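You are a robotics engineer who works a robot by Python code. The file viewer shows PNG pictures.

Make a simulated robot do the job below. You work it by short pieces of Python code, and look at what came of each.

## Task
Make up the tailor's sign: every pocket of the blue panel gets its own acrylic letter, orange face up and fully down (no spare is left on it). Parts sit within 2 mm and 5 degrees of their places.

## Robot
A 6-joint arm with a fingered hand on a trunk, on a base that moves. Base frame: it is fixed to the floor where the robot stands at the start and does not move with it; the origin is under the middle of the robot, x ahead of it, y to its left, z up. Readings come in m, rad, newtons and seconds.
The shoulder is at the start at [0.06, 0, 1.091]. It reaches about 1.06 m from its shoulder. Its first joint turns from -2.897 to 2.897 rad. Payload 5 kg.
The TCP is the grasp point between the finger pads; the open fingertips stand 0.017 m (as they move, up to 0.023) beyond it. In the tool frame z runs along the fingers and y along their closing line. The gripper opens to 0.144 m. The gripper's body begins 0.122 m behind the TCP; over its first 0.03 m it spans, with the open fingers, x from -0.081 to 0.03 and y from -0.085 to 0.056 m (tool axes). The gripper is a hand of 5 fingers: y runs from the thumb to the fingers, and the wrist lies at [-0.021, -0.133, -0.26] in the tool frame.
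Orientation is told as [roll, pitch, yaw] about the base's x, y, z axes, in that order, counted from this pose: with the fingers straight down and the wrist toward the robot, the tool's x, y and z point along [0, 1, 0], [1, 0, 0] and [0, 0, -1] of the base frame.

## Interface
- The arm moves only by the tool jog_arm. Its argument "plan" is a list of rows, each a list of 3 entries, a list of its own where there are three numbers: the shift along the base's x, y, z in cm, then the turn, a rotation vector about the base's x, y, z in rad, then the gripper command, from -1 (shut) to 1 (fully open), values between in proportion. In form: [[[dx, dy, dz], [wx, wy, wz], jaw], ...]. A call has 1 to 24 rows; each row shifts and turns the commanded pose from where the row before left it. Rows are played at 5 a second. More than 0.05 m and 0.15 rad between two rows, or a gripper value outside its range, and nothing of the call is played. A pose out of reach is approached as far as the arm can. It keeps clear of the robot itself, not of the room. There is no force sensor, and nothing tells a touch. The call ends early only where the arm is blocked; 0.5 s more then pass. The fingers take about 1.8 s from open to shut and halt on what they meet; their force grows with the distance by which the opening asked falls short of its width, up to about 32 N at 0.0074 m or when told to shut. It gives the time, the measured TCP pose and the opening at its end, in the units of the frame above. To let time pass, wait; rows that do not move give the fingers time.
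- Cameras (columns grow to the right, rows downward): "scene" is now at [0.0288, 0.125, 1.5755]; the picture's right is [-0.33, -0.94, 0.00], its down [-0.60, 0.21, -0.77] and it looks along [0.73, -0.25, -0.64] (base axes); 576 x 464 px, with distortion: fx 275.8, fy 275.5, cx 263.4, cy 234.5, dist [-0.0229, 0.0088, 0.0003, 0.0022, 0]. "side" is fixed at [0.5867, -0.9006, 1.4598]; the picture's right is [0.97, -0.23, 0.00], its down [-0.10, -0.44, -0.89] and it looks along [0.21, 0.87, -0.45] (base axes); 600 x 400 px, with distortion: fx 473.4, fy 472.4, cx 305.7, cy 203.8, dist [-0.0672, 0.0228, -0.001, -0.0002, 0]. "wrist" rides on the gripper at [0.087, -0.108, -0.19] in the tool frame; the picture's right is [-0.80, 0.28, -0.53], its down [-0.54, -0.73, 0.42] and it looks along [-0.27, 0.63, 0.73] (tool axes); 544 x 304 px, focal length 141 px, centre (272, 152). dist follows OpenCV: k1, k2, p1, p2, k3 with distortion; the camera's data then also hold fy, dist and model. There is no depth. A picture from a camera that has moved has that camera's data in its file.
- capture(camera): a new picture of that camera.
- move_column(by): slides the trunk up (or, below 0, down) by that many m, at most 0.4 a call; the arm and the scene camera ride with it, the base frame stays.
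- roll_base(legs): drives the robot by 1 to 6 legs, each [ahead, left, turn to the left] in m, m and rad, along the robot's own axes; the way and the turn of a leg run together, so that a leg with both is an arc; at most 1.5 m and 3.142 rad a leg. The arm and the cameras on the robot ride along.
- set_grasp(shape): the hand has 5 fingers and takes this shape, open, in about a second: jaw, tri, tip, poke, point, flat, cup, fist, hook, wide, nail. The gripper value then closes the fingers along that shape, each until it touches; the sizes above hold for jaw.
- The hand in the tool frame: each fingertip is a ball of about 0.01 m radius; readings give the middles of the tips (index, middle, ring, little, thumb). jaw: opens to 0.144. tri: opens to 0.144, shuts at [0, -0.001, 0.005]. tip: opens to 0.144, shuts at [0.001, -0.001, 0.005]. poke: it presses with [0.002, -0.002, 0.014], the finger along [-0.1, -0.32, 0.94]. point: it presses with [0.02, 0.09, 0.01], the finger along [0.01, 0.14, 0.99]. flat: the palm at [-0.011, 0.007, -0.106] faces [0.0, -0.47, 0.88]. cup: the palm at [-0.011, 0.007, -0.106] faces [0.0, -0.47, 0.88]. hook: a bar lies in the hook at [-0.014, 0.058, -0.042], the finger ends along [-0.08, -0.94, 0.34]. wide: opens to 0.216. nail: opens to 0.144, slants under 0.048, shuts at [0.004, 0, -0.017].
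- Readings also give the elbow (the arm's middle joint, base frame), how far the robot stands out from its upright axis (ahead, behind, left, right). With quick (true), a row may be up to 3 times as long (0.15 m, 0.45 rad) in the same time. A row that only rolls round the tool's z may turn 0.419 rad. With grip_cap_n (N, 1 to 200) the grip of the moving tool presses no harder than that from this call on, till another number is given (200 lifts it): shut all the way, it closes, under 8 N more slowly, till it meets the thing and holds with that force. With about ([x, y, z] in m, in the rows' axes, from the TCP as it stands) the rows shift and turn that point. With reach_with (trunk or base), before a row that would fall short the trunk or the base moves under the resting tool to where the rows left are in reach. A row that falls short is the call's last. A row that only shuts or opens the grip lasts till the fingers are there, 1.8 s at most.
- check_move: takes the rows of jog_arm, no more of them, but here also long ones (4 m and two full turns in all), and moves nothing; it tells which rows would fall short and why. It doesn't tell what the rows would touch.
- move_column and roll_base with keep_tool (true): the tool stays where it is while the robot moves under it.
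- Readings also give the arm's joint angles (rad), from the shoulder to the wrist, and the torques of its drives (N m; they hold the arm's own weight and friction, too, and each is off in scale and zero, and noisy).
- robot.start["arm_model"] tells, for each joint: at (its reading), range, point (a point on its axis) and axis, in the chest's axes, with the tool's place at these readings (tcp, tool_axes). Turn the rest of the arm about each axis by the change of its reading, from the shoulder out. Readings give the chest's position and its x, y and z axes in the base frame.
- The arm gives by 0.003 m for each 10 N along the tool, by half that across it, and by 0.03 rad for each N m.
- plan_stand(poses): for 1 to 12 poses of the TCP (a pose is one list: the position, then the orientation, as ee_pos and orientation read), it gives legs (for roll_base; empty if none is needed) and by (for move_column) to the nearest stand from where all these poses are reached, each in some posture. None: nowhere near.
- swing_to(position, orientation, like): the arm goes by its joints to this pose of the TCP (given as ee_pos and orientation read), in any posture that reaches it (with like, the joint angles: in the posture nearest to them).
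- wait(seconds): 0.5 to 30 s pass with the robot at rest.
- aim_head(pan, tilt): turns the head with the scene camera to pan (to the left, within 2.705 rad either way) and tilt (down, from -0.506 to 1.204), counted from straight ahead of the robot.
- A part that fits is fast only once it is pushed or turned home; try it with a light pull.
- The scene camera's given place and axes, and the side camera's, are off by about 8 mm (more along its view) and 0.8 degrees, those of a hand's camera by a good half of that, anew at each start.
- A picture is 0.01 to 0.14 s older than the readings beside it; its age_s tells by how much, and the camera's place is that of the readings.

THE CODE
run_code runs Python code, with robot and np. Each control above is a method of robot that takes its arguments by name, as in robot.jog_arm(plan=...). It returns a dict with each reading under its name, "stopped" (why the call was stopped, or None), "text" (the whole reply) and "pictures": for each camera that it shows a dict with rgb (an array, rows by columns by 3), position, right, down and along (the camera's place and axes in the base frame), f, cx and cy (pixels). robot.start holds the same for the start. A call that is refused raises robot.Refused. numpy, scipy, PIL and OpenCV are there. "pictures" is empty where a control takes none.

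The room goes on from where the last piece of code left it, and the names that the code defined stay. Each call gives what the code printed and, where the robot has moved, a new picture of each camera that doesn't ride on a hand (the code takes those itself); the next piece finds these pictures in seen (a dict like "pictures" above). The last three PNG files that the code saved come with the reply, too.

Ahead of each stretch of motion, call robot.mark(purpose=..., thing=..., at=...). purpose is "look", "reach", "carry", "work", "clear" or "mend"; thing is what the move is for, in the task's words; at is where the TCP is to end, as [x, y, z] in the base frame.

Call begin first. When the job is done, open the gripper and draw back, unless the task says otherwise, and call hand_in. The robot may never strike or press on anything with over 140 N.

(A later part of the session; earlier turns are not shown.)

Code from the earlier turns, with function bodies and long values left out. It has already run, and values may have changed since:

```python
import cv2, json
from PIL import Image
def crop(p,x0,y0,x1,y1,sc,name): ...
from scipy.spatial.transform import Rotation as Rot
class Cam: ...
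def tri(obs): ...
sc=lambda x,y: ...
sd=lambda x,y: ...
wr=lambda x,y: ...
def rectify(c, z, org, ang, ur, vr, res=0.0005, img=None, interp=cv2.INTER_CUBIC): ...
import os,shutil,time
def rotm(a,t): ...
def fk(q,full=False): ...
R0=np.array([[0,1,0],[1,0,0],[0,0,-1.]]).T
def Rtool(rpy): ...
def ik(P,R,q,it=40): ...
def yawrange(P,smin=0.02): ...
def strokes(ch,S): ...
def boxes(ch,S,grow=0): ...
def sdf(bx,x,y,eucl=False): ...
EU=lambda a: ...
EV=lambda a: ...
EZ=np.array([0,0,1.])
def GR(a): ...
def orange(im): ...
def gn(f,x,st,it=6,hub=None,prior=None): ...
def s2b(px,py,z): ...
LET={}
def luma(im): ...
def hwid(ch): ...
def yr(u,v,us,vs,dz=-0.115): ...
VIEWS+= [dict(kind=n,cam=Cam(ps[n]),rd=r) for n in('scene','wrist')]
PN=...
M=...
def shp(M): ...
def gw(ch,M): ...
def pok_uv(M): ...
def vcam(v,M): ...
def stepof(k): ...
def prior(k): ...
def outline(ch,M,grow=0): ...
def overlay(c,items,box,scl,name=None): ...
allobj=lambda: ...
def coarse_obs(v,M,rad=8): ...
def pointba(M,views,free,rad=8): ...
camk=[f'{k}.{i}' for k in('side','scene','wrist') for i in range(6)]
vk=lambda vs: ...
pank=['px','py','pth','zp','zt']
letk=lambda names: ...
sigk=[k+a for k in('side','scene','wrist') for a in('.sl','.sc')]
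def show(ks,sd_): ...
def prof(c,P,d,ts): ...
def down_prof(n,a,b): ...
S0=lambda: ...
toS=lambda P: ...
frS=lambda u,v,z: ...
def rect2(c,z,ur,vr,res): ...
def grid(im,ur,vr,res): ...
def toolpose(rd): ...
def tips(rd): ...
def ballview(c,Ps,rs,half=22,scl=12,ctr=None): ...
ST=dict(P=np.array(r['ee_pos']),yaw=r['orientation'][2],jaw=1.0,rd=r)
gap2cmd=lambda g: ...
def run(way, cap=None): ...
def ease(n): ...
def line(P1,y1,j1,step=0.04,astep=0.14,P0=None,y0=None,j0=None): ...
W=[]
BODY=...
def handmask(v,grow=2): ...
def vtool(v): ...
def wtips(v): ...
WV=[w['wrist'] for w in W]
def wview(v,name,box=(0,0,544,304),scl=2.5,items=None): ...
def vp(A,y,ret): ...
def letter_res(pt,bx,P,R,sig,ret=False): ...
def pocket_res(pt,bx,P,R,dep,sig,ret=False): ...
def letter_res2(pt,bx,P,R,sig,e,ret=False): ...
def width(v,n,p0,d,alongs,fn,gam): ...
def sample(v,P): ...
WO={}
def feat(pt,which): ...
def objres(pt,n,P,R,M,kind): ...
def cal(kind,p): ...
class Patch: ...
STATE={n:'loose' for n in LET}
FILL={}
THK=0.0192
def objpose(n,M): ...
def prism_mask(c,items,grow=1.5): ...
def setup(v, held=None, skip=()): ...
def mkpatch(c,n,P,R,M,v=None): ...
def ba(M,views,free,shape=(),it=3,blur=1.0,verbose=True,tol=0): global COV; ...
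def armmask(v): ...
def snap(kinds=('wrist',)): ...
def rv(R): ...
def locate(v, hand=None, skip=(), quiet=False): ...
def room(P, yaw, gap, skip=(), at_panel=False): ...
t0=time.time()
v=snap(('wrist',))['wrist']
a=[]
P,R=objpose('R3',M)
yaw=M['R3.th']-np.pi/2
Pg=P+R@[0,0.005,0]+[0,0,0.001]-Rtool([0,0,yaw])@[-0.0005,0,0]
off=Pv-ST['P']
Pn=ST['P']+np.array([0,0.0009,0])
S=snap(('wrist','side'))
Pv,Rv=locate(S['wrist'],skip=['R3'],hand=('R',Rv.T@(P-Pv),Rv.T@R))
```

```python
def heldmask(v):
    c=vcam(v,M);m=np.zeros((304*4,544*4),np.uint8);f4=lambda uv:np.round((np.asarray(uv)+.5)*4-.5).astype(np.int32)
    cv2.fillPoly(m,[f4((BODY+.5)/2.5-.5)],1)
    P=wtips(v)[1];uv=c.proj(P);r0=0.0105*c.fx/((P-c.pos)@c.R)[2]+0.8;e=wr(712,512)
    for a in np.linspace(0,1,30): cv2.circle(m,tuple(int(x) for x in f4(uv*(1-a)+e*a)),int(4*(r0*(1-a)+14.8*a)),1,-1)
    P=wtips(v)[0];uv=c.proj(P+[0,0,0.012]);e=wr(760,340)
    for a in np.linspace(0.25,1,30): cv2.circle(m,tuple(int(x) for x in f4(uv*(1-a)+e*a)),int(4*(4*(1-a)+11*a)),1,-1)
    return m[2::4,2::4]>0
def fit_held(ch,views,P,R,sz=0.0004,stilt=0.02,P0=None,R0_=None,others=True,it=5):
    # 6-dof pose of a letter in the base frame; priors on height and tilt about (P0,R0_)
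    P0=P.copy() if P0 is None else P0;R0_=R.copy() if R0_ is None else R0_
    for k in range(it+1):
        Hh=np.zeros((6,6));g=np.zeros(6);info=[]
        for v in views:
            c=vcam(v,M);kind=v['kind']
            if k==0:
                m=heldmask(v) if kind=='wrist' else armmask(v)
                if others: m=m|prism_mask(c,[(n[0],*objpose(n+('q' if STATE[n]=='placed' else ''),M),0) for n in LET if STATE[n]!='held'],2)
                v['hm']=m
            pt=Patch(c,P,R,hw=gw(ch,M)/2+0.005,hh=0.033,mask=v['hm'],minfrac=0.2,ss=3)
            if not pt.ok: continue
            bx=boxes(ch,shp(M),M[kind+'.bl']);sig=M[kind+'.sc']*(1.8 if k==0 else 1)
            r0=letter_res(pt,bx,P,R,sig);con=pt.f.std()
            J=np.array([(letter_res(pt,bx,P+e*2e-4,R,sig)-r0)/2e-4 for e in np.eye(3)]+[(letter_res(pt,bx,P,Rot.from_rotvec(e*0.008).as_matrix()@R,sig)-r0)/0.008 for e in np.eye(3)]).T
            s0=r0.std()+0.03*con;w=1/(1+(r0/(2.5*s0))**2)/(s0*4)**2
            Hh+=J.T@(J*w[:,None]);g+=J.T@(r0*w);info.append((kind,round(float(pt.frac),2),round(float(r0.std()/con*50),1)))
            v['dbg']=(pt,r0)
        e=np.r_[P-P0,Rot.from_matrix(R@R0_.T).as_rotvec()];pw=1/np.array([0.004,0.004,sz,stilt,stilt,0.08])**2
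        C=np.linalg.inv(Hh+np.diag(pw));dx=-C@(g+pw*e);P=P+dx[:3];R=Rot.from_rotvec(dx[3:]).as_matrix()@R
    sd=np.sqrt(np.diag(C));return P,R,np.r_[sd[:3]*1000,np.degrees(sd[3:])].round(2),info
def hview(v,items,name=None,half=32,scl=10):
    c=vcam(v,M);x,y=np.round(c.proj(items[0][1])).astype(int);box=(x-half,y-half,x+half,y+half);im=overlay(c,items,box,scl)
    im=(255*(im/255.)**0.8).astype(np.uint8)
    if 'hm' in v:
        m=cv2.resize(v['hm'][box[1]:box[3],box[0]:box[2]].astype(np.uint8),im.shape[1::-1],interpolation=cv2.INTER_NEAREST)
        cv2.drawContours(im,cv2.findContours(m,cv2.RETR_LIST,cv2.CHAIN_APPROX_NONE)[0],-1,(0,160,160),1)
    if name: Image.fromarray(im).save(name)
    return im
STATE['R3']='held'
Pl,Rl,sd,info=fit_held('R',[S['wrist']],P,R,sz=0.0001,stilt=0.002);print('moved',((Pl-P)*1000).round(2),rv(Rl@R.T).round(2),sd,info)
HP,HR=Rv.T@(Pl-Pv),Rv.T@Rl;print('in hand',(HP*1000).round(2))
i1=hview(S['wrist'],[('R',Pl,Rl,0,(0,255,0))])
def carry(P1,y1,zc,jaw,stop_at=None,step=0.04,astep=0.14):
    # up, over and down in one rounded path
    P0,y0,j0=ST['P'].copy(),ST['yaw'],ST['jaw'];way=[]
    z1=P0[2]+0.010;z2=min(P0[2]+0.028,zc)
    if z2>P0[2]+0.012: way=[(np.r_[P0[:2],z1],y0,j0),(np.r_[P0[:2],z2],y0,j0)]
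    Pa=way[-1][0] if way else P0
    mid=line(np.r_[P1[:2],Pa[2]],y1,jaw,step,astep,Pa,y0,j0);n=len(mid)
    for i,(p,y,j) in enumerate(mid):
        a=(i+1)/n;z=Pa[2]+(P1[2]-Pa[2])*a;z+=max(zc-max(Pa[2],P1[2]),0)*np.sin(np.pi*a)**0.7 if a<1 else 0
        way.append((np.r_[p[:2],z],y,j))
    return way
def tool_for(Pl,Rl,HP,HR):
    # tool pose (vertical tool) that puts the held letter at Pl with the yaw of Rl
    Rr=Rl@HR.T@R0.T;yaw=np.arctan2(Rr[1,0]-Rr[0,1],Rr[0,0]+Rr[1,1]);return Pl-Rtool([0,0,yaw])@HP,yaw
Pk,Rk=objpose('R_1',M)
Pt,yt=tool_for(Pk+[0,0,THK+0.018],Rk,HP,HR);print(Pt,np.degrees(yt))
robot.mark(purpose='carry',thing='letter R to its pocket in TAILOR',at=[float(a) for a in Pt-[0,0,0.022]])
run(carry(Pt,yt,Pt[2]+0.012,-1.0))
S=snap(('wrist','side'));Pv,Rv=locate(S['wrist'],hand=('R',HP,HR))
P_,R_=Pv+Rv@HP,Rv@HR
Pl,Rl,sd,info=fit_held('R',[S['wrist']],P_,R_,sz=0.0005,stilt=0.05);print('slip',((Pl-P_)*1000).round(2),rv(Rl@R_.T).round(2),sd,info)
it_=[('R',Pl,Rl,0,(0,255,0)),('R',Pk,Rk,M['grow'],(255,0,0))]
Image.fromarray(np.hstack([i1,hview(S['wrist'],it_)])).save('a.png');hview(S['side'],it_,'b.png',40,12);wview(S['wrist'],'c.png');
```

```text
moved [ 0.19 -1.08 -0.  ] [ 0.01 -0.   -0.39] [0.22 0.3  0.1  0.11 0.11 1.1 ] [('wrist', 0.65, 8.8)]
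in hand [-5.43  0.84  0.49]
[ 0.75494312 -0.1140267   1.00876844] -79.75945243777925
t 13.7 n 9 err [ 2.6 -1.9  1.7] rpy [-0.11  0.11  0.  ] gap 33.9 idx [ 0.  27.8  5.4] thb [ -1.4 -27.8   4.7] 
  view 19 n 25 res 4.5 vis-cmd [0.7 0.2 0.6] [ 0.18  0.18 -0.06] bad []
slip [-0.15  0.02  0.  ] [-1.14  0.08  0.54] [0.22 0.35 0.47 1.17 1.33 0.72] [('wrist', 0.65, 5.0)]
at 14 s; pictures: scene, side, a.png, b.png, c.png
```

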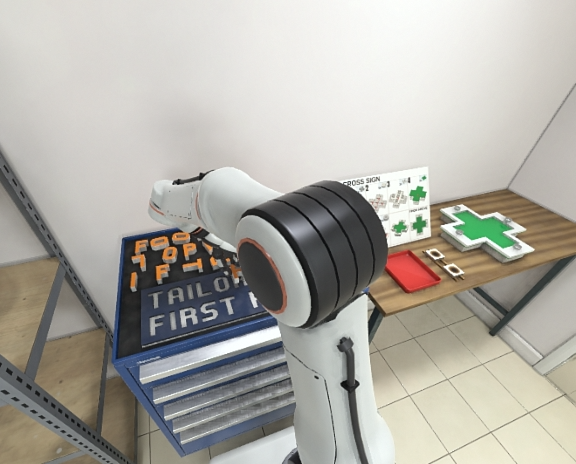

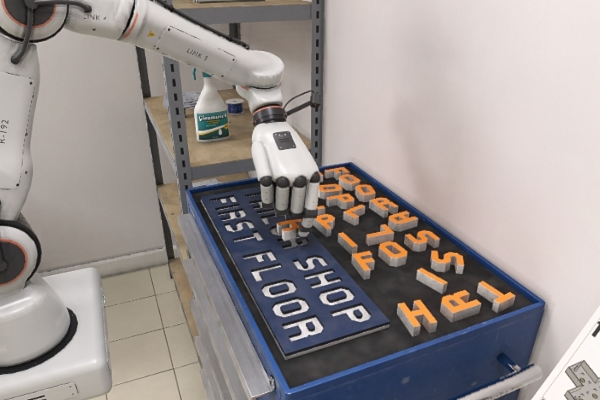

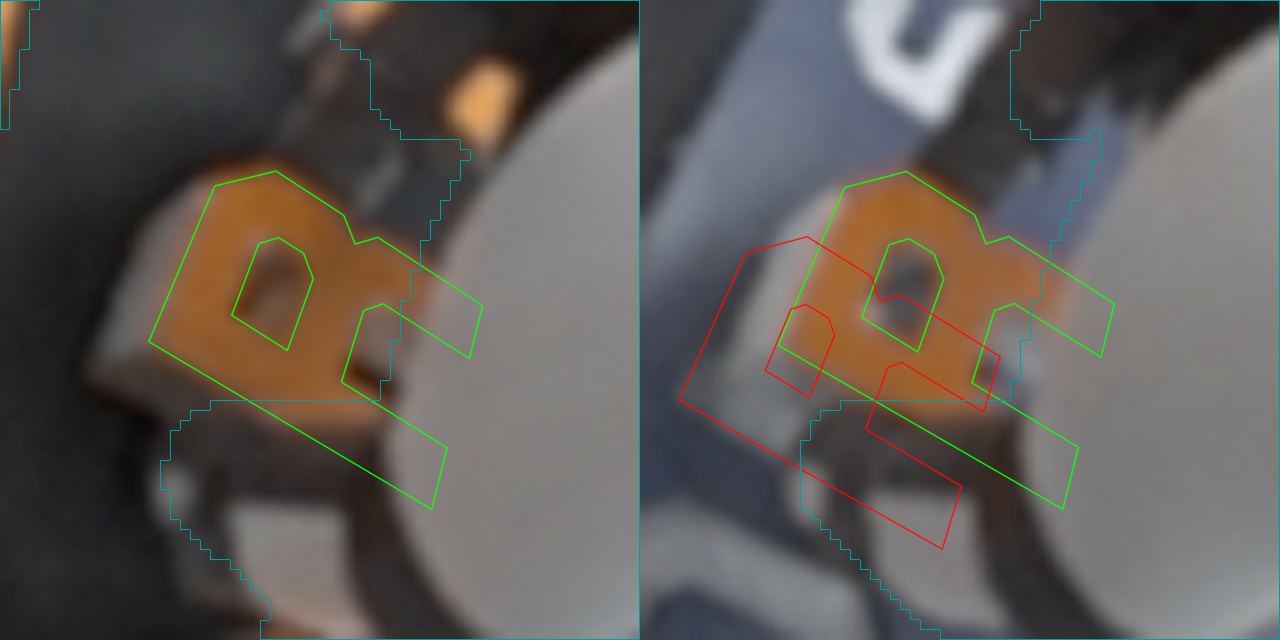

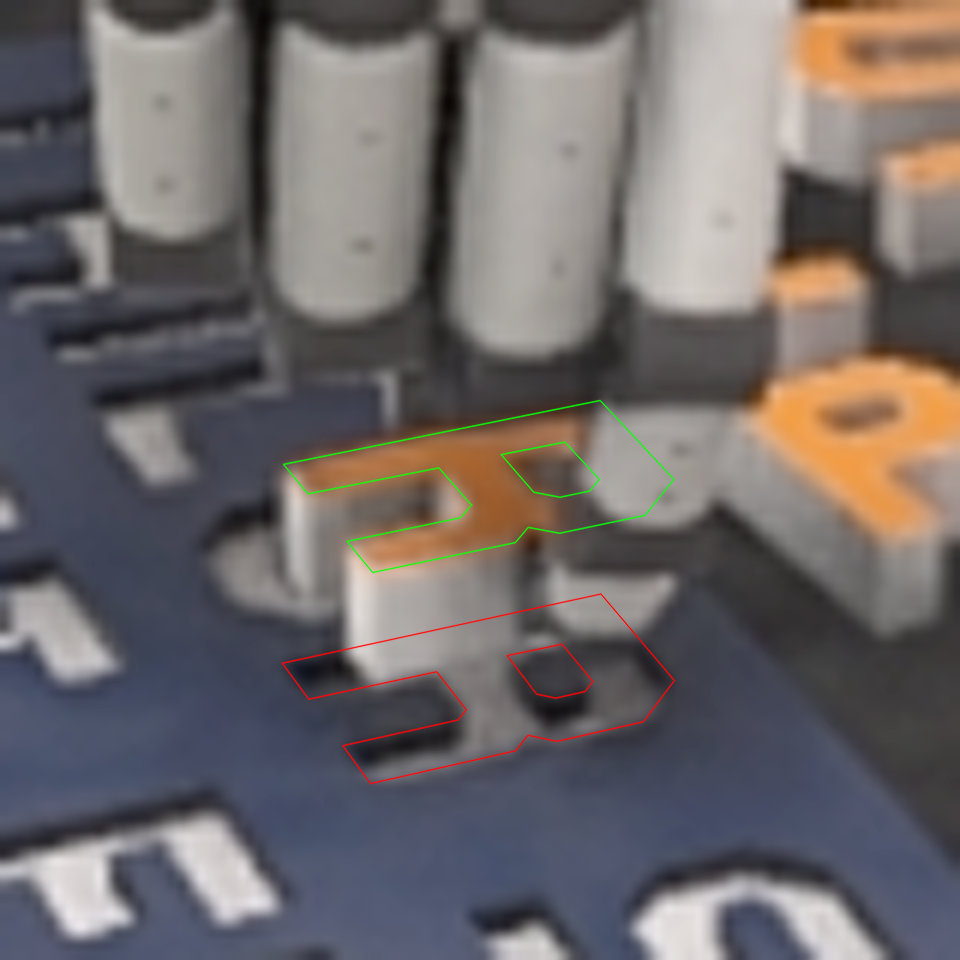

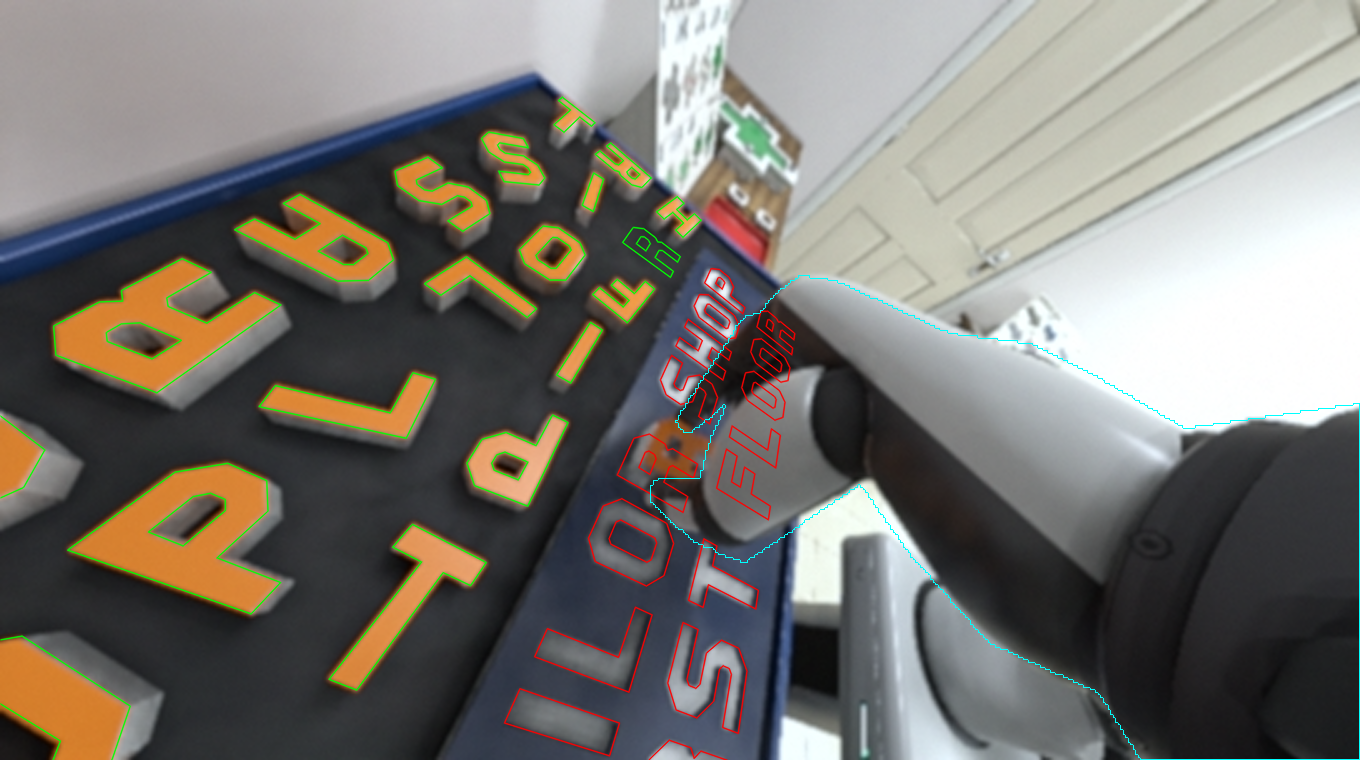

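```python
BV=VIEWS[:5]+[VIEWS[i] for i in(5,8,14,15,19)]
t0=time.time()
sd_,stat=ba(M,BV,camk+vk(BV)+pank+['g','sp','rp']+letk(LET),shape=['grow','dep'],it=2)
show(camk,sd_);show(pank+['g','sp','rp','grow','dep'],sd_);print(time.time()-t0)
M['zq']=M['zp']-M['dep']+THK
def vis_cmd(v):
    P,R=vtool(v);return np.r_[(P-v['cmd'][0])*1000,rv(R@Rtool([0,0,v['cmd'][1]]).T)].round(2)
for v in BV[5:]: print(v['id'],vis_cmd(v))
# thickness from the side faces
ts=np.arange(-0.004,0.034,0.0003)
def thick(v,n,a,b):
    c=vcam(v,M);P,R=objpose(n,M);o=0
    for f in np.linspace(0,1,21): o=o+prof(c,P+R@np.r_[np.array(a)*(1-f)+np.array(b)*f,0],-EZ,ts)/21
    l=luma(255*(o/255)**2.2);hi=np.median(l[(ts>0.011)&(ts<0.015)]);lo=np.median(l[ts>0.027]);i=np.where((ts>0.013)&(l<(hi+lo)/2))[0][0]
    return round(float(np.interp((hi+lo)/2,[l[i],l[i-1]],[ts[i],ts[i-1]]))*1000,1)
print([thick(VIEWS[0],*a) for a in [('R2',(-.0196,-.02),(-.0196,.02)),('H',(-.0196,-.02),(-.0196,.02)),('I1',(-.0056,-.02),(-.0056,.02)),('O4',(-.008,-.028),(.008,-.028)),('T1',(-.015,.028),(.015,.028))]],thick(VIEWS[5],'R1',(-.0196,-.02),(-.0196,.02)),thick(VIEWS[19],'A',(.0196,-.02),(.0196,.015)),thick(VIEWS[19],'S1',(-.015,-.028),(.008,-.028)))
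```

```text
step 4.7 {0: (41, 6.8), 1: (44, 6.7), 2: (34, 4.1), 3: (44, 6.0), 4: (42, 4.3), 5: (28, 4.5), 8: (18, 4.3), 14: (16, 3.9), 15: (14, 4.7), 19: (25, 4.4)}
step 2.4 {0: (41, 6.8), 1: (44, 6.8), 2: (34, 4.1), 3: (44, 6.0), 4: (42, 4.4), 5: (28, 4.7), 8: (18, 4.3), 14: (16, 3.8), 15: (14, 4.6), 19: (25, 4.3)}
side.0 -3.07±1.15; side.1 1.94±2.17; side.2 4.77±1.18; side.3 0.91±0.27; side.4 3.86±1.45; side.5 -0.31±0.78; scene.0 -2.97±1.40; scene.1 -1.42±1.99; scene.2 -4.74±1.67; scene.3 0.42±1.51; scene.4 2.37±1.89; scene.5 -11.53±1.74; wrist.0 -0.25±1.36; wrist.1 3.45±1.13; wrist.2 -1.72±1.79; wrist.3 -1.56±1.14; wrist.4 -1.69±1.01; wrist.5 -0.28±1.40
px 710.10±0.51; py -125.68±0.47; pth 172.96±1.60; zp 970.89±2.40; zt 977.63±2.40; g 13.94±0.02; sp 27.73±0.06; rp 80.00±0.04; grow 0.63±0.02; dep 6.01±0.06
10.95134425163269
5 [ 0.9  -0.85 -0.94 -0.05  0.41 -0.  ]
8 [-1.58 -0.34 -0.63 -0.12 -0.14 -0.03]
14 [-1.37  0.56  0.39 -0.22 -0.13 -0.04]
15 [-1.55 -0.96  0.34 -0.01 -0.01 -0.04]
19 [ 0.18 -0.43  0.62  0.14  0.17 -0.08]
[18.3, 19.5, 19.1, 18.7, 17.4] 18.9 18.1 18.3
at 14 s; pictures: none, as the robot has not moved
```

```python
THK=0.0187;M['zq']=M['zp']-M['dep']+THK
HELD=dict(n='R3',ch='R',k='R_1',HP=HP,HR=HR)
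def gyaw(R): return np.arctan2(R[1,1]-R[0,0],R[0,1]+R[1,0])
wrap=lambda a:(a+np.pi)%(2*np.pi)-np.pi
def measure(sz=0.0005,stilt=0.03,use_side=True,S=None,pic=True):
    h=HELD;S=S or snap(('wrist','side'));Pv,Rv=locate(S['wrist'],hand=(h['ch'],h['HP'],h['HR']))
    P_,R_=Pv+Rv@h['HP'],Rv@h['HR'];Pk,Rk=objpose(h['k'],M);kth=M['pth']+h.get('flip',0)
    def rep(tag,Pl,Rl,sd,info):
        d=(Pl-Pk)@Rk*1000;tl=np.degrees(np.cross(EZ,Rl[:,2]))@Rk
        print(f"  {tag}: du {d[0]:.2f} dv {d[1]:.2f} bottom {d[2]-THK*1000:.2f} dyaw {np.degrees(wrap(gyaw(Rl)-kth)):.2f} tilt {tl[:2].round(1)} sd {sd[[0,1,2,5]]} slip {((Pl-P_)@Rk*1000).round(1)}",info)
    rep('pred ',P_,R_,np.zeros(6),'')
    a=fit_held(h['ch'],[S['wrist']],P_,R_,sz,stilt);rep('wrist',*a)
    if use_side:
        b=fit_held(h['ch'],[S['wrist'],S['side']],a[0],a[1],sz,stilt,P_,R_)
        if len(b[3])>1: rep('both ',*b)
        if len(b[3])>1 and b[3][1][2]<14: a=b
    h.update(Pl=a[0],Rl=a[1],Pv=Pv,Rv=Rv,S=S)
    if pic:
        it_=[(h['ch'],a[0],a[1],0,(0,255,0)),(h['ch'],Pk,GR(kth),M['grow'],(255,0,0))]
        Image.fromarray(np.hstack([hview(S['wrist'],it_),hview(S['side'],it_)])).save('a.png')
    return a[0],a[1]
def aim(bottom,gain=1.0):
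    # commanded pose that brings the held letter's underside over the pocket at that height
    h=HELD;Pk,Rk=objpose(h['k'],M);Pl,Rl=h['Pl'],h['Rl'];dy=wrap(M['pth']+h.get('flip',0)-gyaw(Rl))*gain
    Pb=Pl-Rl[:,2]*THK;arm=Pb-h['Pv'];Pb2=h['Pv']+Rot.from_rotvec([0,0,dy]).as_matrix()@arm
    d=Pk+[0,0,bottom]-Pb2;d[:2]*=gain
    return ST['P']+d,ST['yaw']+dy
measure(S=S,pic=False)
P1,y1=aim(0.002)
run(line(P1,y1,-1.0,step=0.008))
measure();
```

```text
view 19 n 25 res 4.3 vis-cmd [ 0.2 -0.4  0.6] [ 0.15  0.17 -0.08] bad []
  pred : du 0.40 dv 0.86 bottom 19.33 dyaw 77.97 tilt [-0.2  0.2] sd [0. 0. 0. 0.] slip [0. 0. 0.] 
  wrist: du -0.22 dv 0.45 bottom 19.33 dyaw -71.83 tilt [-0.4 -0.6] sd [0.21 0.36 0.47 0.68] slip [-0.6 -0.4  0. ] [('wrist', 0.65, 4.9)]
  both : du 0.04 dv 0.30 bottom 18.96 dyaw -68.31 tilt [-0.5 -0.8] sd [0.16 0.22 0.23 0.57] slip [-0.4 -0.6 -0.4] [('wrist', 0.65, 4.9), ('side', 0.57, 11.6)]
t 16.1 n 10 err [-0.5 -0.3  1.3] rpy [ 0.06 -0.11  0.05] gap 34.6 idx [ 0.  27.8  5.4] thb [ -0.6 -28.4   3.9] 
  view 21 n 29 res 6.7 vis-cmd [-1.3 -1.6  0.6] [ 0.04 -0.07  0.07] bad [('R_2a', 16), ('S_2', 18)]
  pred : du 0.25 dv -1.31 bottom 2.34 dyaw -178.79 tilt [0. 0.] sd [0. 0. 0. 0.] slip [0. 0. 0.] 
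  wrist: du 0.45 dv -1.70 bottom 2.34 dyaw -149.34 tilt [1.  1.2] sd [0.28 0.3  0.48 0.62] slip [ 0.2 -0.4 -0. ] [('wrist', 0.66, 5.0)]
  both : du 0.63 dv -1.59 bottom 2.35 dyaw -21.76 tilt [ 0.  -0.1] sd [0.13 0.14 0.17 0.44] slip [ 0.4 -0.3  0. ] [('wrist', 0.65, 5.5), ('side', 0.84, 6.2)]
at 16 s; pictures: scene, side, a.png
```

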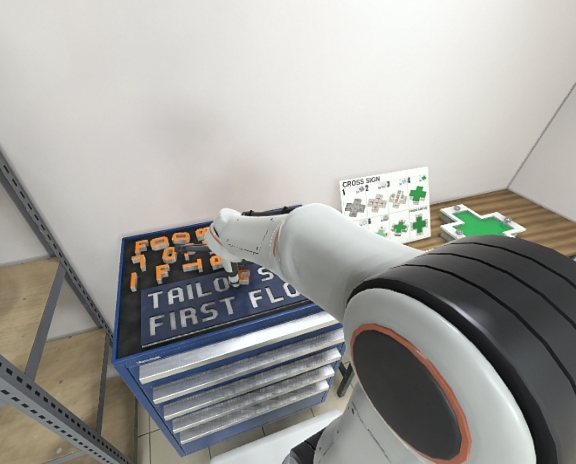

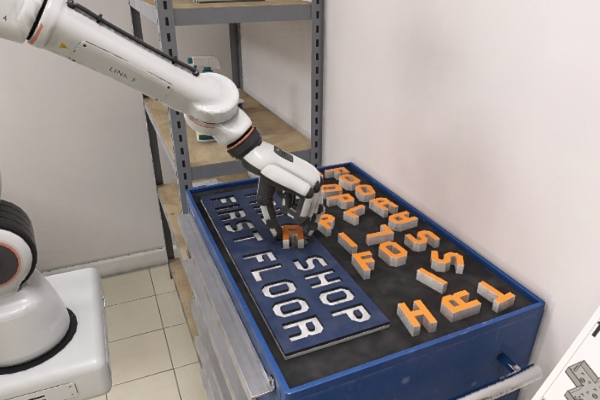

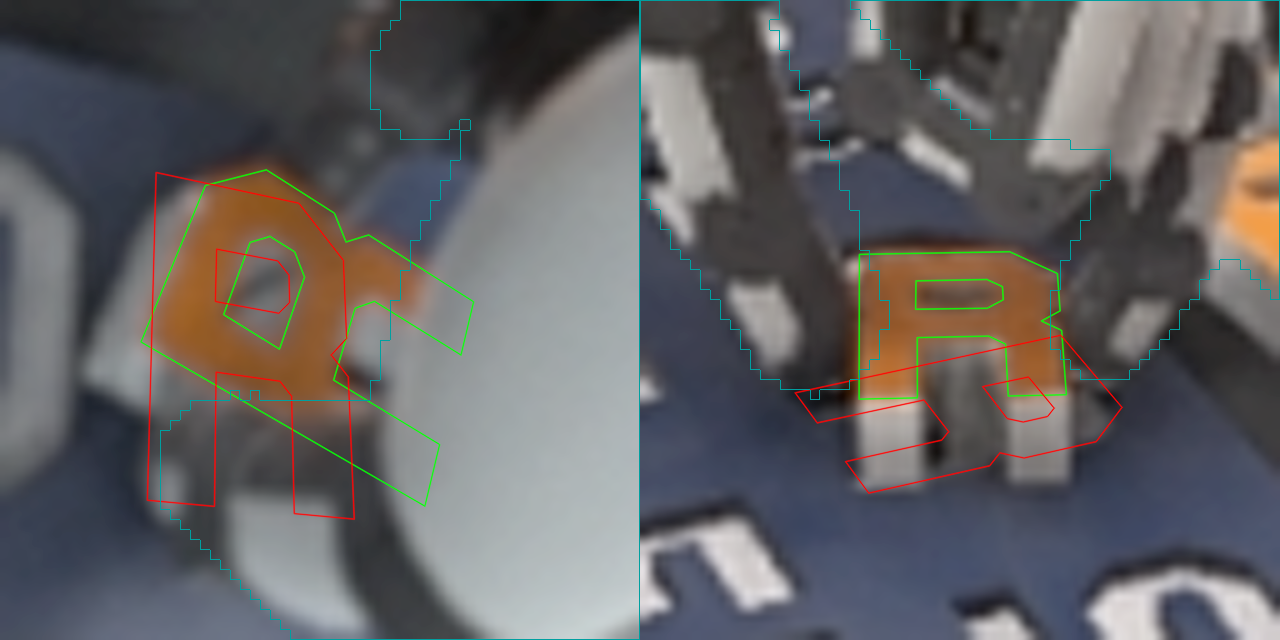

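```python
def gyaw(R): return np.arctan2(R[0,0]+R[1,1],R[0,1]-R[1,0])
assert abs(gyaw(GR(0.7))-0.7)<1e-9 and abs(gyaw(GR(-2.7))+2.7)<1e-9
BV=BV+[VIEWS[21]];VIEWS[21]['objs']=[n for n in VIEWS[21]['objs'] if n not in('R_2a','S_2','R_1','T_2')]
sd_,stat=ba(M,BV,camk+vk(BV)+pank+['g','sp','rp']+letk(LET),shape=['grow','dep'],it=2)
show(camk,sd_);show(pank+['g','sp','rp','grow','dep'],sd_);M['zq']=M['zp']-M['dep']+THK
for v in BV[5:]: print(v['id'],vis_cmd(v))
measure(S=HELD['S'],pic=False)
P1,y1=aim(0.002);print((P1-ST['P'])*1000,np.degrees(y1),np.degrees(ST['yaw']))
assert abs(np.degrees(y1)+79.8)<3
robot.mark(purpose='mend',thing='letter R, turn it back in line with its pocket',at=[float(a) for a in P1])
run(line(P1,y1,-1.0,step=0.008))
_aim=aim
def aim(bottom,gain=1.0):
    P1,y1=_aim(bottom,gain)
    assert np.linalg.norm((P1-ST['P'])[:2])<0.008 and abs(y1-ST['yaw'])<0.15 and abs(P1[2]-ST['P'][2])<0.035,(P1-ST['P'],y1-ST['yaw'])
    return P1,y1
measure();
```

```text
step 2.6 {0: (41, 6.8), 1: (44, 6.8), 2: (34, 4.1), 3: (44, 6.0), 4: (42, 4.4), 5: (28, 4.8), 8: (18, 4.2), 14: (16, 3.8), 15: (14, 4.6), 19: (25, 4.3), 21: (26, 6.1)}
step 1.1 {0: (41, 6.9), 1: (44, 6.8), 2: (34, 4.1), 3: (44, 6.0), 4: (42, 4.3), 5: (28, 4.9), 8: (18, 4.2), 14: (16, 3.8), 15: (14, 4.6), 19: (25, 4.3), 21: (26, 5.2)}
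side.0 -3.13±1.10; side.1 1.85±2.16; side.2 4.79±1.17; side.3 0.85±0.26; side.4 3.66±1.38; side.5 -0.35±0.74; scene.0 -2.67±1.32; scene.1 -1.39±1.98; scene.2 -4.95±1.66; scene.3 0.30±1.50; scene.4 1.99±1.85; scene.5 -11.65±1.71; wrist.0 -0.31±1.35; wrist.1 3.76±1.12; wrist.2 -1.71±1.79; wrist.3 -1.29±1.09; wrist.4 -1.60±0.95; wrist.5 -0.66±1.32
px 709.88±0.48; py -125.60±0.43; pth 173.11±1.52; zp 970.90±2.40; zt 977.60±2.40; g 13.93±0.02; sp 27.74±0.06; rp 80.01±0.04; grow 0.65±0.01; dep 6.00±0.05
5 [ 0.92 -0.68 -0.85 -0.03  0.41 -0.01]
8 [-1.53 -0.24 -0.47 -0.11 -0.13 -0.03]
14 [-1.36  0.58  0.53 -0.21 -0.13 -0.04]
15 [-1.56 -0.94  0.48 -0.01 -0.01 -0.05]
19 [ 0.11 -0.45  0.75  0.15  0.16 -0.08]
21 [-1.34 -1.33  0.64 -0.   -0.15  0.04]
  view 21 n 29 res 5.0 vis-cmd [-1.4 -1.3  0.7] [-0.01 -0.15  0.04] bad [('R_2a', 16), ('S_2', 18)]
  pred : du 0.11 dv -1.12 bottom 2.39 dyaw 68.30 tilt [ 0.1 -0. ] sd [0. 0. 0. 0.] slip [0. 0. 0.] 
  wrist: du 0.27 dv -1.77 bottom 2.39 dyaw 68.92 tilt [1.1 1.2] sd [0.28 0.31 0.48 0.62] slip [ 0.2 -0.6  0. ] [('wrist', 0.64, 5.0)]
  both : du 0.53 dv -1.59 bottom 2.30 dyaw 69.01 tilt [ 0.1 -0.1] sd [0.13 0.14 0.17 0.45] slip [ 0.4 -0.5 -0.1] [('wrist', 0.64, 5.5), ('side', 0.81, 6.1)]
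[ 6.66836499 -3.60118537 -0.29725248] -80.46586568815934 -11.4533900831064
t 18.5 n 10 err [-0.8 -0.7 -0. ] rpy [ 0.17 -0.11  0.14] gap 35.9 idx [-0.1 28.7  6.3] thb [  1.2 -26.3   4. ] 
  view 23 n 25 res 4.2 vis-cmd [-1.5 -0.2 -0.2] [-0.03 -0.33  0.04] bad [('L_1', 14), ('O_1a', 16)]
  pred : du -0.84 dv 0.66 bottom 1.24 dyaw -0.71 tilt [ 0.3 -0. ] sd [0. 0. 0. 0.] slip [0. 0. 0.] 
  wrist: du -0.71 dv 0.79 bottom 1.26 dyaw -1.48 tilt [-0.1  0.8] sd [0.2  0.35 0.46 0.62] slip [0.1 0.1 0. ] [('wrist', 0.64, 4.4)]
  both : du -0.75 dv 0.80 bottom 1.35 dyaw -1.65 tilt [-0.4  0.9] sd [0.16 0.22 0.24 0.53] slip [0.1 0.1 0.1] [('wrist', 0.64, 4.4), ('side', 0.54, 10.7)]
at 18 s; pictures: scene, side, a.png
```

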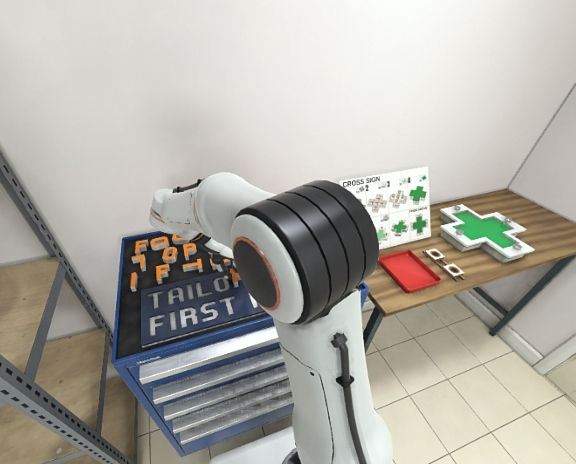

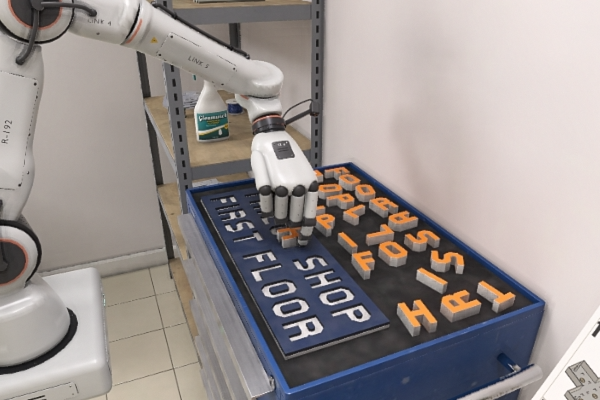

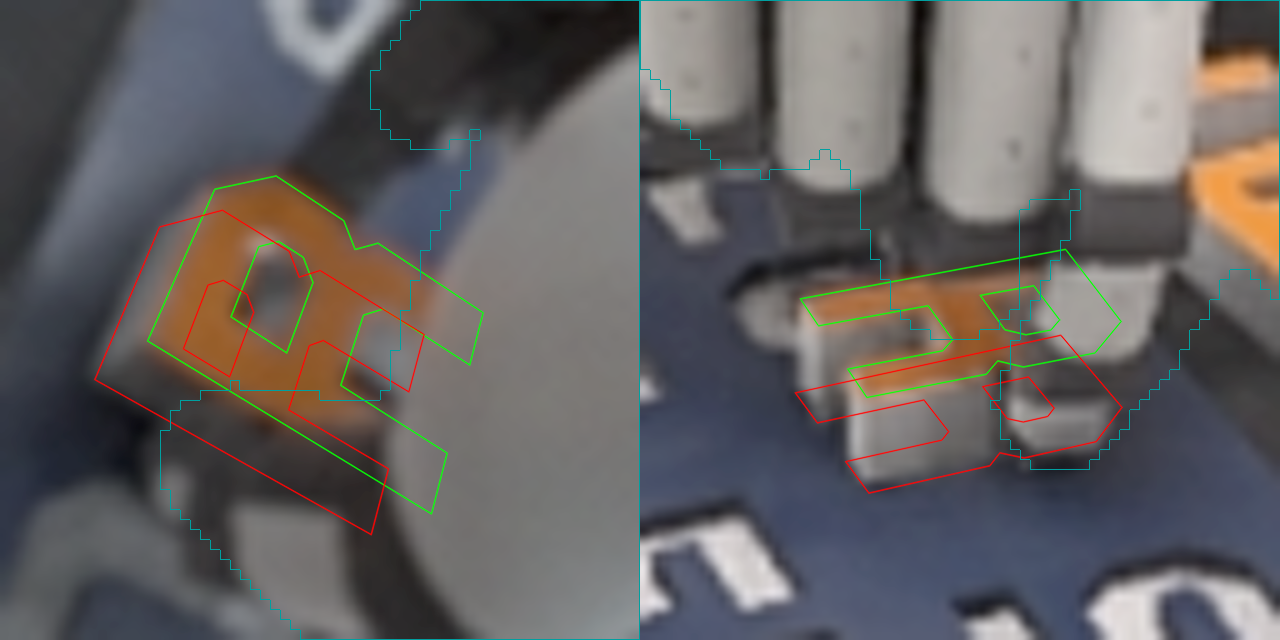

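```python
h=HELD;v0=h['S']['wrist'];Pv,Rv=h['Pv'],h['Rv'];P_,R_=Pv+Rv@h['HP'],Rv@h['HR'];Pk,Rk=objpose('R_1',M)
ims=[v0['cam'].rgb]+[robot.capture(camera='wrist')['pictures']['wrist']['rgb'] for i in range(5)]
print([round(float(im.mean()),1) for im in ims],[round(float(np.abs(a.astype(float)-b).mean()),2) for a,b in zip(ims,ims[1:])])
def withimg(v,im):
    v2=dict(v);v2['cam']=v['cam'].copy();v2['cam'].rgb=im;return v2
for im in ims+[np.mean(ims[2:],0)]:
    v2=withimg(v0,im);a=fit_held('R',[v2],P_,R_,0.0002,0.008)
    print(((a[0]-Pk)@Rk*1000).round(2),np.degrees(gyaw(a[1])-M['pth']).round(2),a[2],a[3])
pt,r0=v2['dbg'];x0,y0,x1,y1=pt.box
f=(255*(pt.img/255)**2.2)@WO['wrist'];R_im=np.zeros(pt.m.shape);R_im[pt.m]=r0
big=lambda a:cv2.resize(np.clip(a,0,255).astype(np.uint8),None,fx=10,fy=10,interpolation=cv2.INTER_NEAREST)
Image.fromarray(np.hstack([big(f*4+30),big(128+R_im*20),big(luma(pt.img)*1.6)])).save('a.png')
```

```text
[107.5, 111.5, 107.7, 115.0, 112.0, 108.4] [4.04, 3.86, 7.37, 3.07, 3.63]
[-0.73  0.81 19.94] -1.44 [0.14 0.21 0.2  0.42 0.43 0.6 ] [('wrist', 0.64, 4.5)]
[-0.71  0.8  19.94] -1.51 [0.14 0.21 0.2  0.43 0.43 0.6 ] [('wrist', 0.64, 4.6)]
[-0.76  0.81 19.94] -1.59 [0.14 0.21 0.2  0.42 0.43 0.59] [('wrist', 0.64, 4.5)]
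[-0.71  0.83 19.94] -1.5 [0.14 0.2  0.2  0.42 0.43 0.59] [('wrist', 0.64, 4.5)]
[-0.69  0.82 19.94] -1.33 [0.14 0.2  0.2  0.42 0.43 0.58] [('wrist', 0.64, 4.3)]
[-0.71  0.79 19.94] -1.41 [0.14 0.2  0.2  0.42 0.43 0.58] [('wrist', 0.64, 4.4)]
[-0.72  0.81 19.94] -1.46 [0.14 0.2  0.2  0.42 0.43 0.57] [('wrist', 0.64, 4.3)]
at 18 s; pictures: a.png
```

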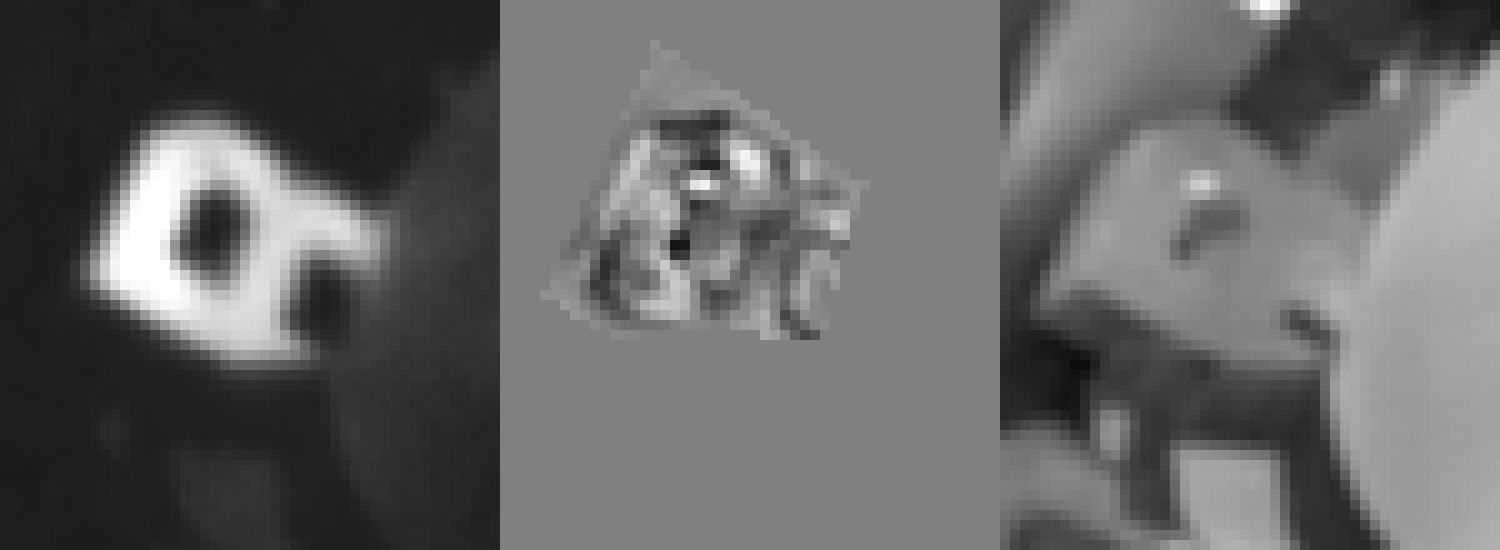

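```python
def ycc(im):
    im=np.asarray(im,np.float32);Y=luma(im);return Y,(im[...,2]-Y)*0.564,(im[...,0]-Y)*0.713
for nm,im in(('wrist',ims[0]),('side',h['S']['side']['cam'].rgb),('scene',VIEWS[3]['cam'].rgb)):
    Y,Cb,Cr=ycc(im)
    d2=np.abs(Cr[:,2:]-2*Cr[:,1:-1]+Cr[:,:-2]);d1=np.abs(np.diff(Cr,axis=1));d3=np.abs(np.diff(Cr,3,axis=1))
    print(nm,'x-phase d1',[d1[:,i::8].mean().round(2) for i in range(8)],'d3',[d3[:,i::2].mean().round(2) for i in range(2)],'Y d1',[np.abs(np.diff(Y,axis=1))[:,i::8].mean().round(2) for i in range(8)])
    for nm2,ch in(('Y',Y),('Cr',Cr)):
        F=np.abs(np.fft.rfft((ch-ch.mean())*np.hanning(ch.shape[1]),axis=1))**2;F=np.sqrt(F.mean(0));n=len(F)
        print('   ',nm2,[round(float(F[int(n*a):int(n*(a+.05))].mean()),1) for a in np.arange(0.05,0.95,0.1)])
Y,Cb,Cr=ycc(ims[0]);b=(slice(130,230),slice(120,300))
big=lambda a:cv2.resize(np.clip(a,0,255).astype(np.uint8),None,fx=7,fy=7,interpolation=cv2.INTER_NEAREST)
Image.fromarray(np.vstack([big(Y[b]*1.4),big(Cr[b]*3+50)])).save('a.png')
```

```text
wrist x-phase d1 [np.float32(0.65), np.float32(0.66), np.float32(0.67), np.float32(0.67), np.float32(0.67), np.float32(0.66), np.float32(0.64), np.float32(0.65)] d3 [np.float32(0.77), np.float32(0.77)] Y d1 [np.float32(3.57), np.float32(3.55), np.float32(3.55), np.float32(3.67), np.float32(3.76), np.float32(3.68), np.float32(3.65), np.float32(3.74)]
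    Y [1204.8, 527.5, 279.0, 144.2, 91.1, 53.3, 27.1, 13.9, 11.0]
    Cr [300.7, 87.8, 29.3, 10.5, 4.8, 3.3, 2.9, 2.7, 2.7]
side x-phase d1 [np.float32(0.54), np.float32(0.54), np.float32(0.54), np.float32(0.54), np.float32(0.53), np.float32(0.53), np.float32(0.53), np.float32(0.54)] d3 [np.float32(0.77), np.float32(0.77)] Y d1 [np.float32(4.19), np.float32(4.35), np.float32(4.44), np.float32(4.43), np.float32(4.45), np.float32(4.38), np.float32(4.33), np.float32(4.23)]
    Y [1221.1, 558.7, 276.0, 222.5, 170.9, 113.5, 88.4, 66.7, 54.3]
    Cr [228.9, 90.7, 24.2, 10.4, 5.9, 3.7, 3.1, 2.9, 2.9]
scene x-phase d1 [np.float32(0.48), np.float32(0.47), np.float32(0.48), np.float32(0.47), np.float32(0.47), np.float32(0.47), np.float32(0.49), np.float32(0.5)] d3 [np.float32(0.79), np.float32(0.79)] Y d1 [np.float32(4.36), np.float32(4.32), np.float32(4.2), np.float32(4.44), np.float32(4.37), np.float32(4.22), np.float32(4.34), np.float32(4.31)]
    Y [1106.1, 557.0, 336.0, 210.3, 153.9, 122.0, 101.2, 78.9, 66.0]
    Cr [185.9, 78.6, 39.7, 14.0, 6.2, 3.8, 3.2, 2.9, 2.8]
at 18 s; pictures: a.png
```

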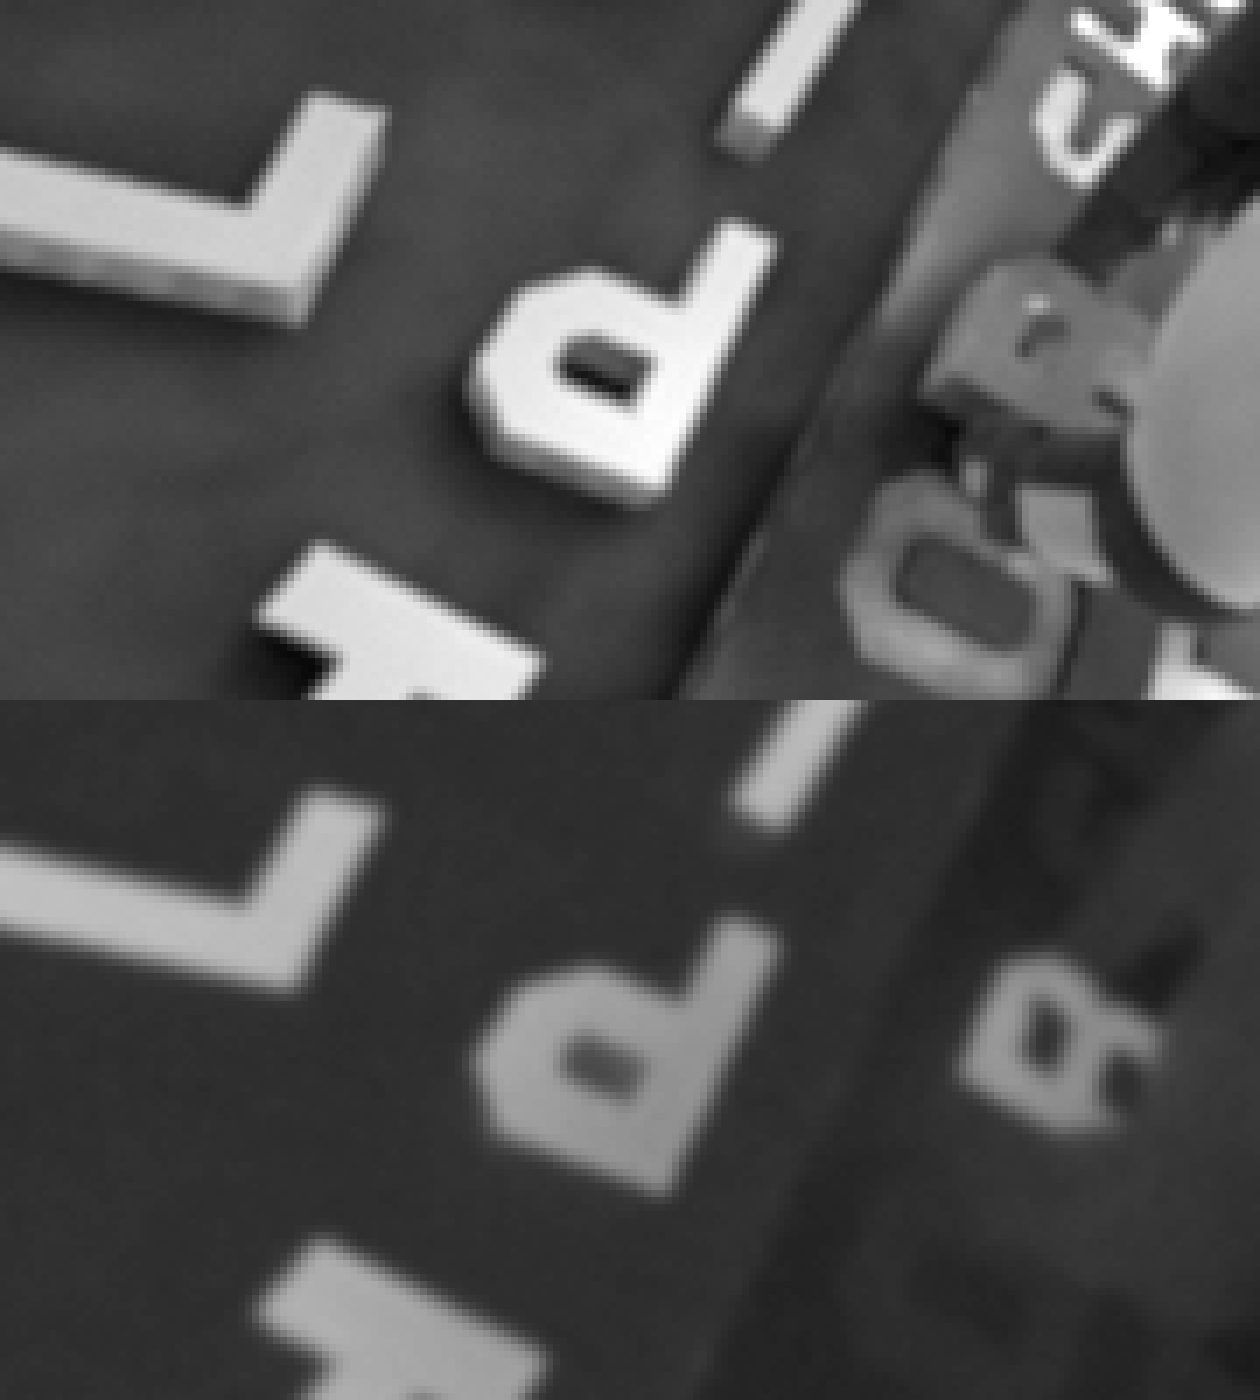

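```python
from scipy import fft as sfft
def prep(rgb,sc,a,ss=1.2,post=0.6,eps=0.004):
    Y,Cb,Cr=ycc(rgb);h,w=Y.shape;k2=(np.pi*np.arange(h)[:,None]/h)**2+(np.pi*np.arange(w)[None]/w)**2
    flt=lambda x,H:sfft.idctn(sfft.dctn(x,norm='ortho')*H,norm='ortho')
    G=np.exp(-k2*sc*sc/2);Hc=G*(1+eps)/(G*G+eps)
    Y=flt(Y,1/(1+a*(1-np.exp(-k2*ss*ss/2))));Cb=flt(Cb,Hc);Cr=flt(Cr,Hc)
    R=Y+Cr/0.713;B=Y+Cb/0.564;Gn=(Y-0.299*R-0.114*B)/0.587
    lin=255*(np.clip(np.dstack([R,Gn,B]),0,300)/255)**2.2
    return cv2.GaussianBlur(lin.astype(np.float32),(0,0),post) if post else lin.astype(np.float32)
def linw(v):
    lin=lambda x:255*(x/255)**2.2
    blue=np.mean([lin(sample(v,frS(u,vv,M['zp']))) for u,vv in((0.037,0.04),(0.037,0.0),(0.1,0.0),(0.0,0.0),(0.0,0.077))],0)
    grey=np.mean([lin(sample(v,objpose(n,M)[0]+objpose(n,M)[1]@[0,0.0224,-0.006])) for n in('O_1a','R_1','S_1')],0)
    org=lin(sample(v,objpose('P2',M)[0]+objpose('P2',M)[1]@[-0.014,0,0]));w=np.cross(grey,blue);return (w/(w@org)*150).astype(np.float32)
WL={v['kind']:linw(v) for v in(VIEWS[5],VIEWS[0],VIEWS[3])};print(WL)
def trial(views,sc,a,ss=1.2):
    kind=views[0]['kind'];pp=[]
    for v in views:
        c=vcam(v,M);lin=prep(c.rgb,sc,a,ss)
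        for n in v['objs']:
            if n in PN or n in('F1','L1','I2'): continue
            P,R=objpose(n,M);pt=mkpatch(c,n,P,R,M,v)
            if not pt.ok or pt.frac<0.9 or (kind=='wrist' and np.linalg.norm(P-c.pos)>0.42): continue
            x0,y0,x1,y1=pt.box;feat(pt,'o');pt.f=(lin[y0:y1,x0:x1]@WL[kind])[pt.m].astype(float);pp.append((pt,n,P,R))
    pp=pp[:36]
    x,r_,_=gn(lambda x:np.concatenate([letter_res(p,boxes(n[0],shp(M),x[0]),P,R,x[1])/p.f.std()*50 for p,n,P,R in pp]),[0,1.0],[1e-4,0.03],hub=10,it=3)
    D=[]
    for p,n,P,R in pp:
        bx=boxes(n[0],shp(M),x[0]);y,_,_=gn(lambda y:letter_res(p,bx,P+[y[0],y[1],0],GR(M[n+'.th']+y[2]),x[1]),[0,0,0],[2e-4,2e-4,0.008],it=2)
        D.append([*(p.cam.proj(P+[y[0],y[1],0])-p.cam.proj(P)),np.degrees(y[2])])
    print(kind,sc,a,ss,'n',len(pp),'bleed %.2f sig %.2f res %.2f'%(x[0]*1000,x[1],np.sqrt(np.mean(np.minimum(r_**2,225)))),'dev px/deg',np.std(D,0).round(3),np.mean(D,0).round(2))
wv=[VIEWS[i] for i in(5,14,19,21)]
for sc_,a in((0.01,0),(0.8,0),(1.0,0),(1.2,0),(0.8,0.5),(1.0,0.5),(1.2,0.5),(1.0,1.0)): trial(wv,sc_,a)
for sc_,a in((0.01,0),(0.8,0),(1.0,0),(1.2,0),(0.8,0.5),(1.0,0.5),(1.2,0.5),(1.0,1.0)): trial([VIEWS[0]],sc_,a)
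```

```text
{'wrist': array([ 1.2702999 , -1.510694  ,  0.31488743], dtype=float32), 'side': array([ 1.2589154, -1.6934842,  0.3550587], dtype=float32), 'scene': array([ 1.3700469, -1.7174492,  0.3709298], dtype=float32)}
wrist 0.01 0 1.2 n 36 bleed 0.05 sig 1.08 res 2.75 dev px/deg [0.081 0.049 0.18 ] [-0.02 -0.02  0.  ]
wrist 0.8 0 1.2 n 36 bleed 0.12 sig 1.03 res 2.91 dev px/deg [0.076 0.042 0.166] [-0.02 -0.03  0.01]
wrist 1.0 0 1.2 n 36 bleed 0.17 sig 1.00 res 3.08 dev px/deg [0.073 0.042 0.164] [-0.02 -0.04  0.02]
wrist 1.2 0 1.2 n 36 bleed 0.23 sig 0.94 res 3.44 dev px/deg [0.07  0.046 0.169] [-0.02 -0.05  0.02]
wrist 0.8 0.5 1.2 n 36 bleed 0.09 sig 1.09 res 2.76 dev px/deg [0.077 0.042 0.178] [-0.03 -0.03  0.02]
wrist 1.0 0.5 1.2 n 36 bleed 0.14 sig 1.04 res 2.97 dev px/deg [0.074 0.043 0.178] [-0.03 -0.04  0.02]
wrist 1.2 0.5 1.2 n 36 bleed 0.21 sig 0.97 res 3.37 dev px/deg [0.072 0.049 0.178] [-0.03 -0.05  0.02]
wrist 1.0 1.0 1.2 n 36 bleed 0.13 sig 1.06 res 2.94 dev px/deg [0.075 0.045 0.193] [-0.03 -0.04  0.02]
side 0.01 0 1.2 n 21 bleed -0.39 sig 1.13 res 5.35 dev px/deg [0.102 0.056 0.379] [-0.07  0.11 -0.15]
side 0.8 0 1.2 n 21 bleed -0.29 sig 0.97 res 5.11 dev px/deg [0.086 0.053 0.321] [-0.06  0.09 -0.11]
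side 1.0 0 1.2 n 21 bleed -0.22 sig 0.87 res 5.05 dev px/deg [0.077 0.052 0.369] [-0.06  0.08 -0.07]
side 1.2 0 1.2 n 21 bleed -0.15 sig 0.81 res 5.30 dev px/deg [0.071 0.052 0.46 ] [-0.05  0.07  0.04]
side 0.8 0.5 1.2 n 21 bleed -0.35 sig 1.00 res 4.96 dev px/deg [0.082 0.054 0.306] [-0.06  0.09 -0.15]
side 1.0 0.5 1.2 n 21 bleed -0.27 sig 0.90 res 4.96 dev px/deg [0.075 0.054 0.342] [-0.06  0.08 -0.1 ]
side 1.2 0.5 1.2 n 21 bleed -0.18 sig 0.83 res 5.26 dev px/deg [0.071 0.053 0.45 ] [-0.06  0.07  0.  ]
side 1.0 1.0 1.2 n 21 bleed -0.29 sig 0.91 res 4.92 dev px/deg [0.075 0.055 0.331] [-0.06  0.08 -0.13]
at 18 s; pictures: none, as the robot has not moved
```

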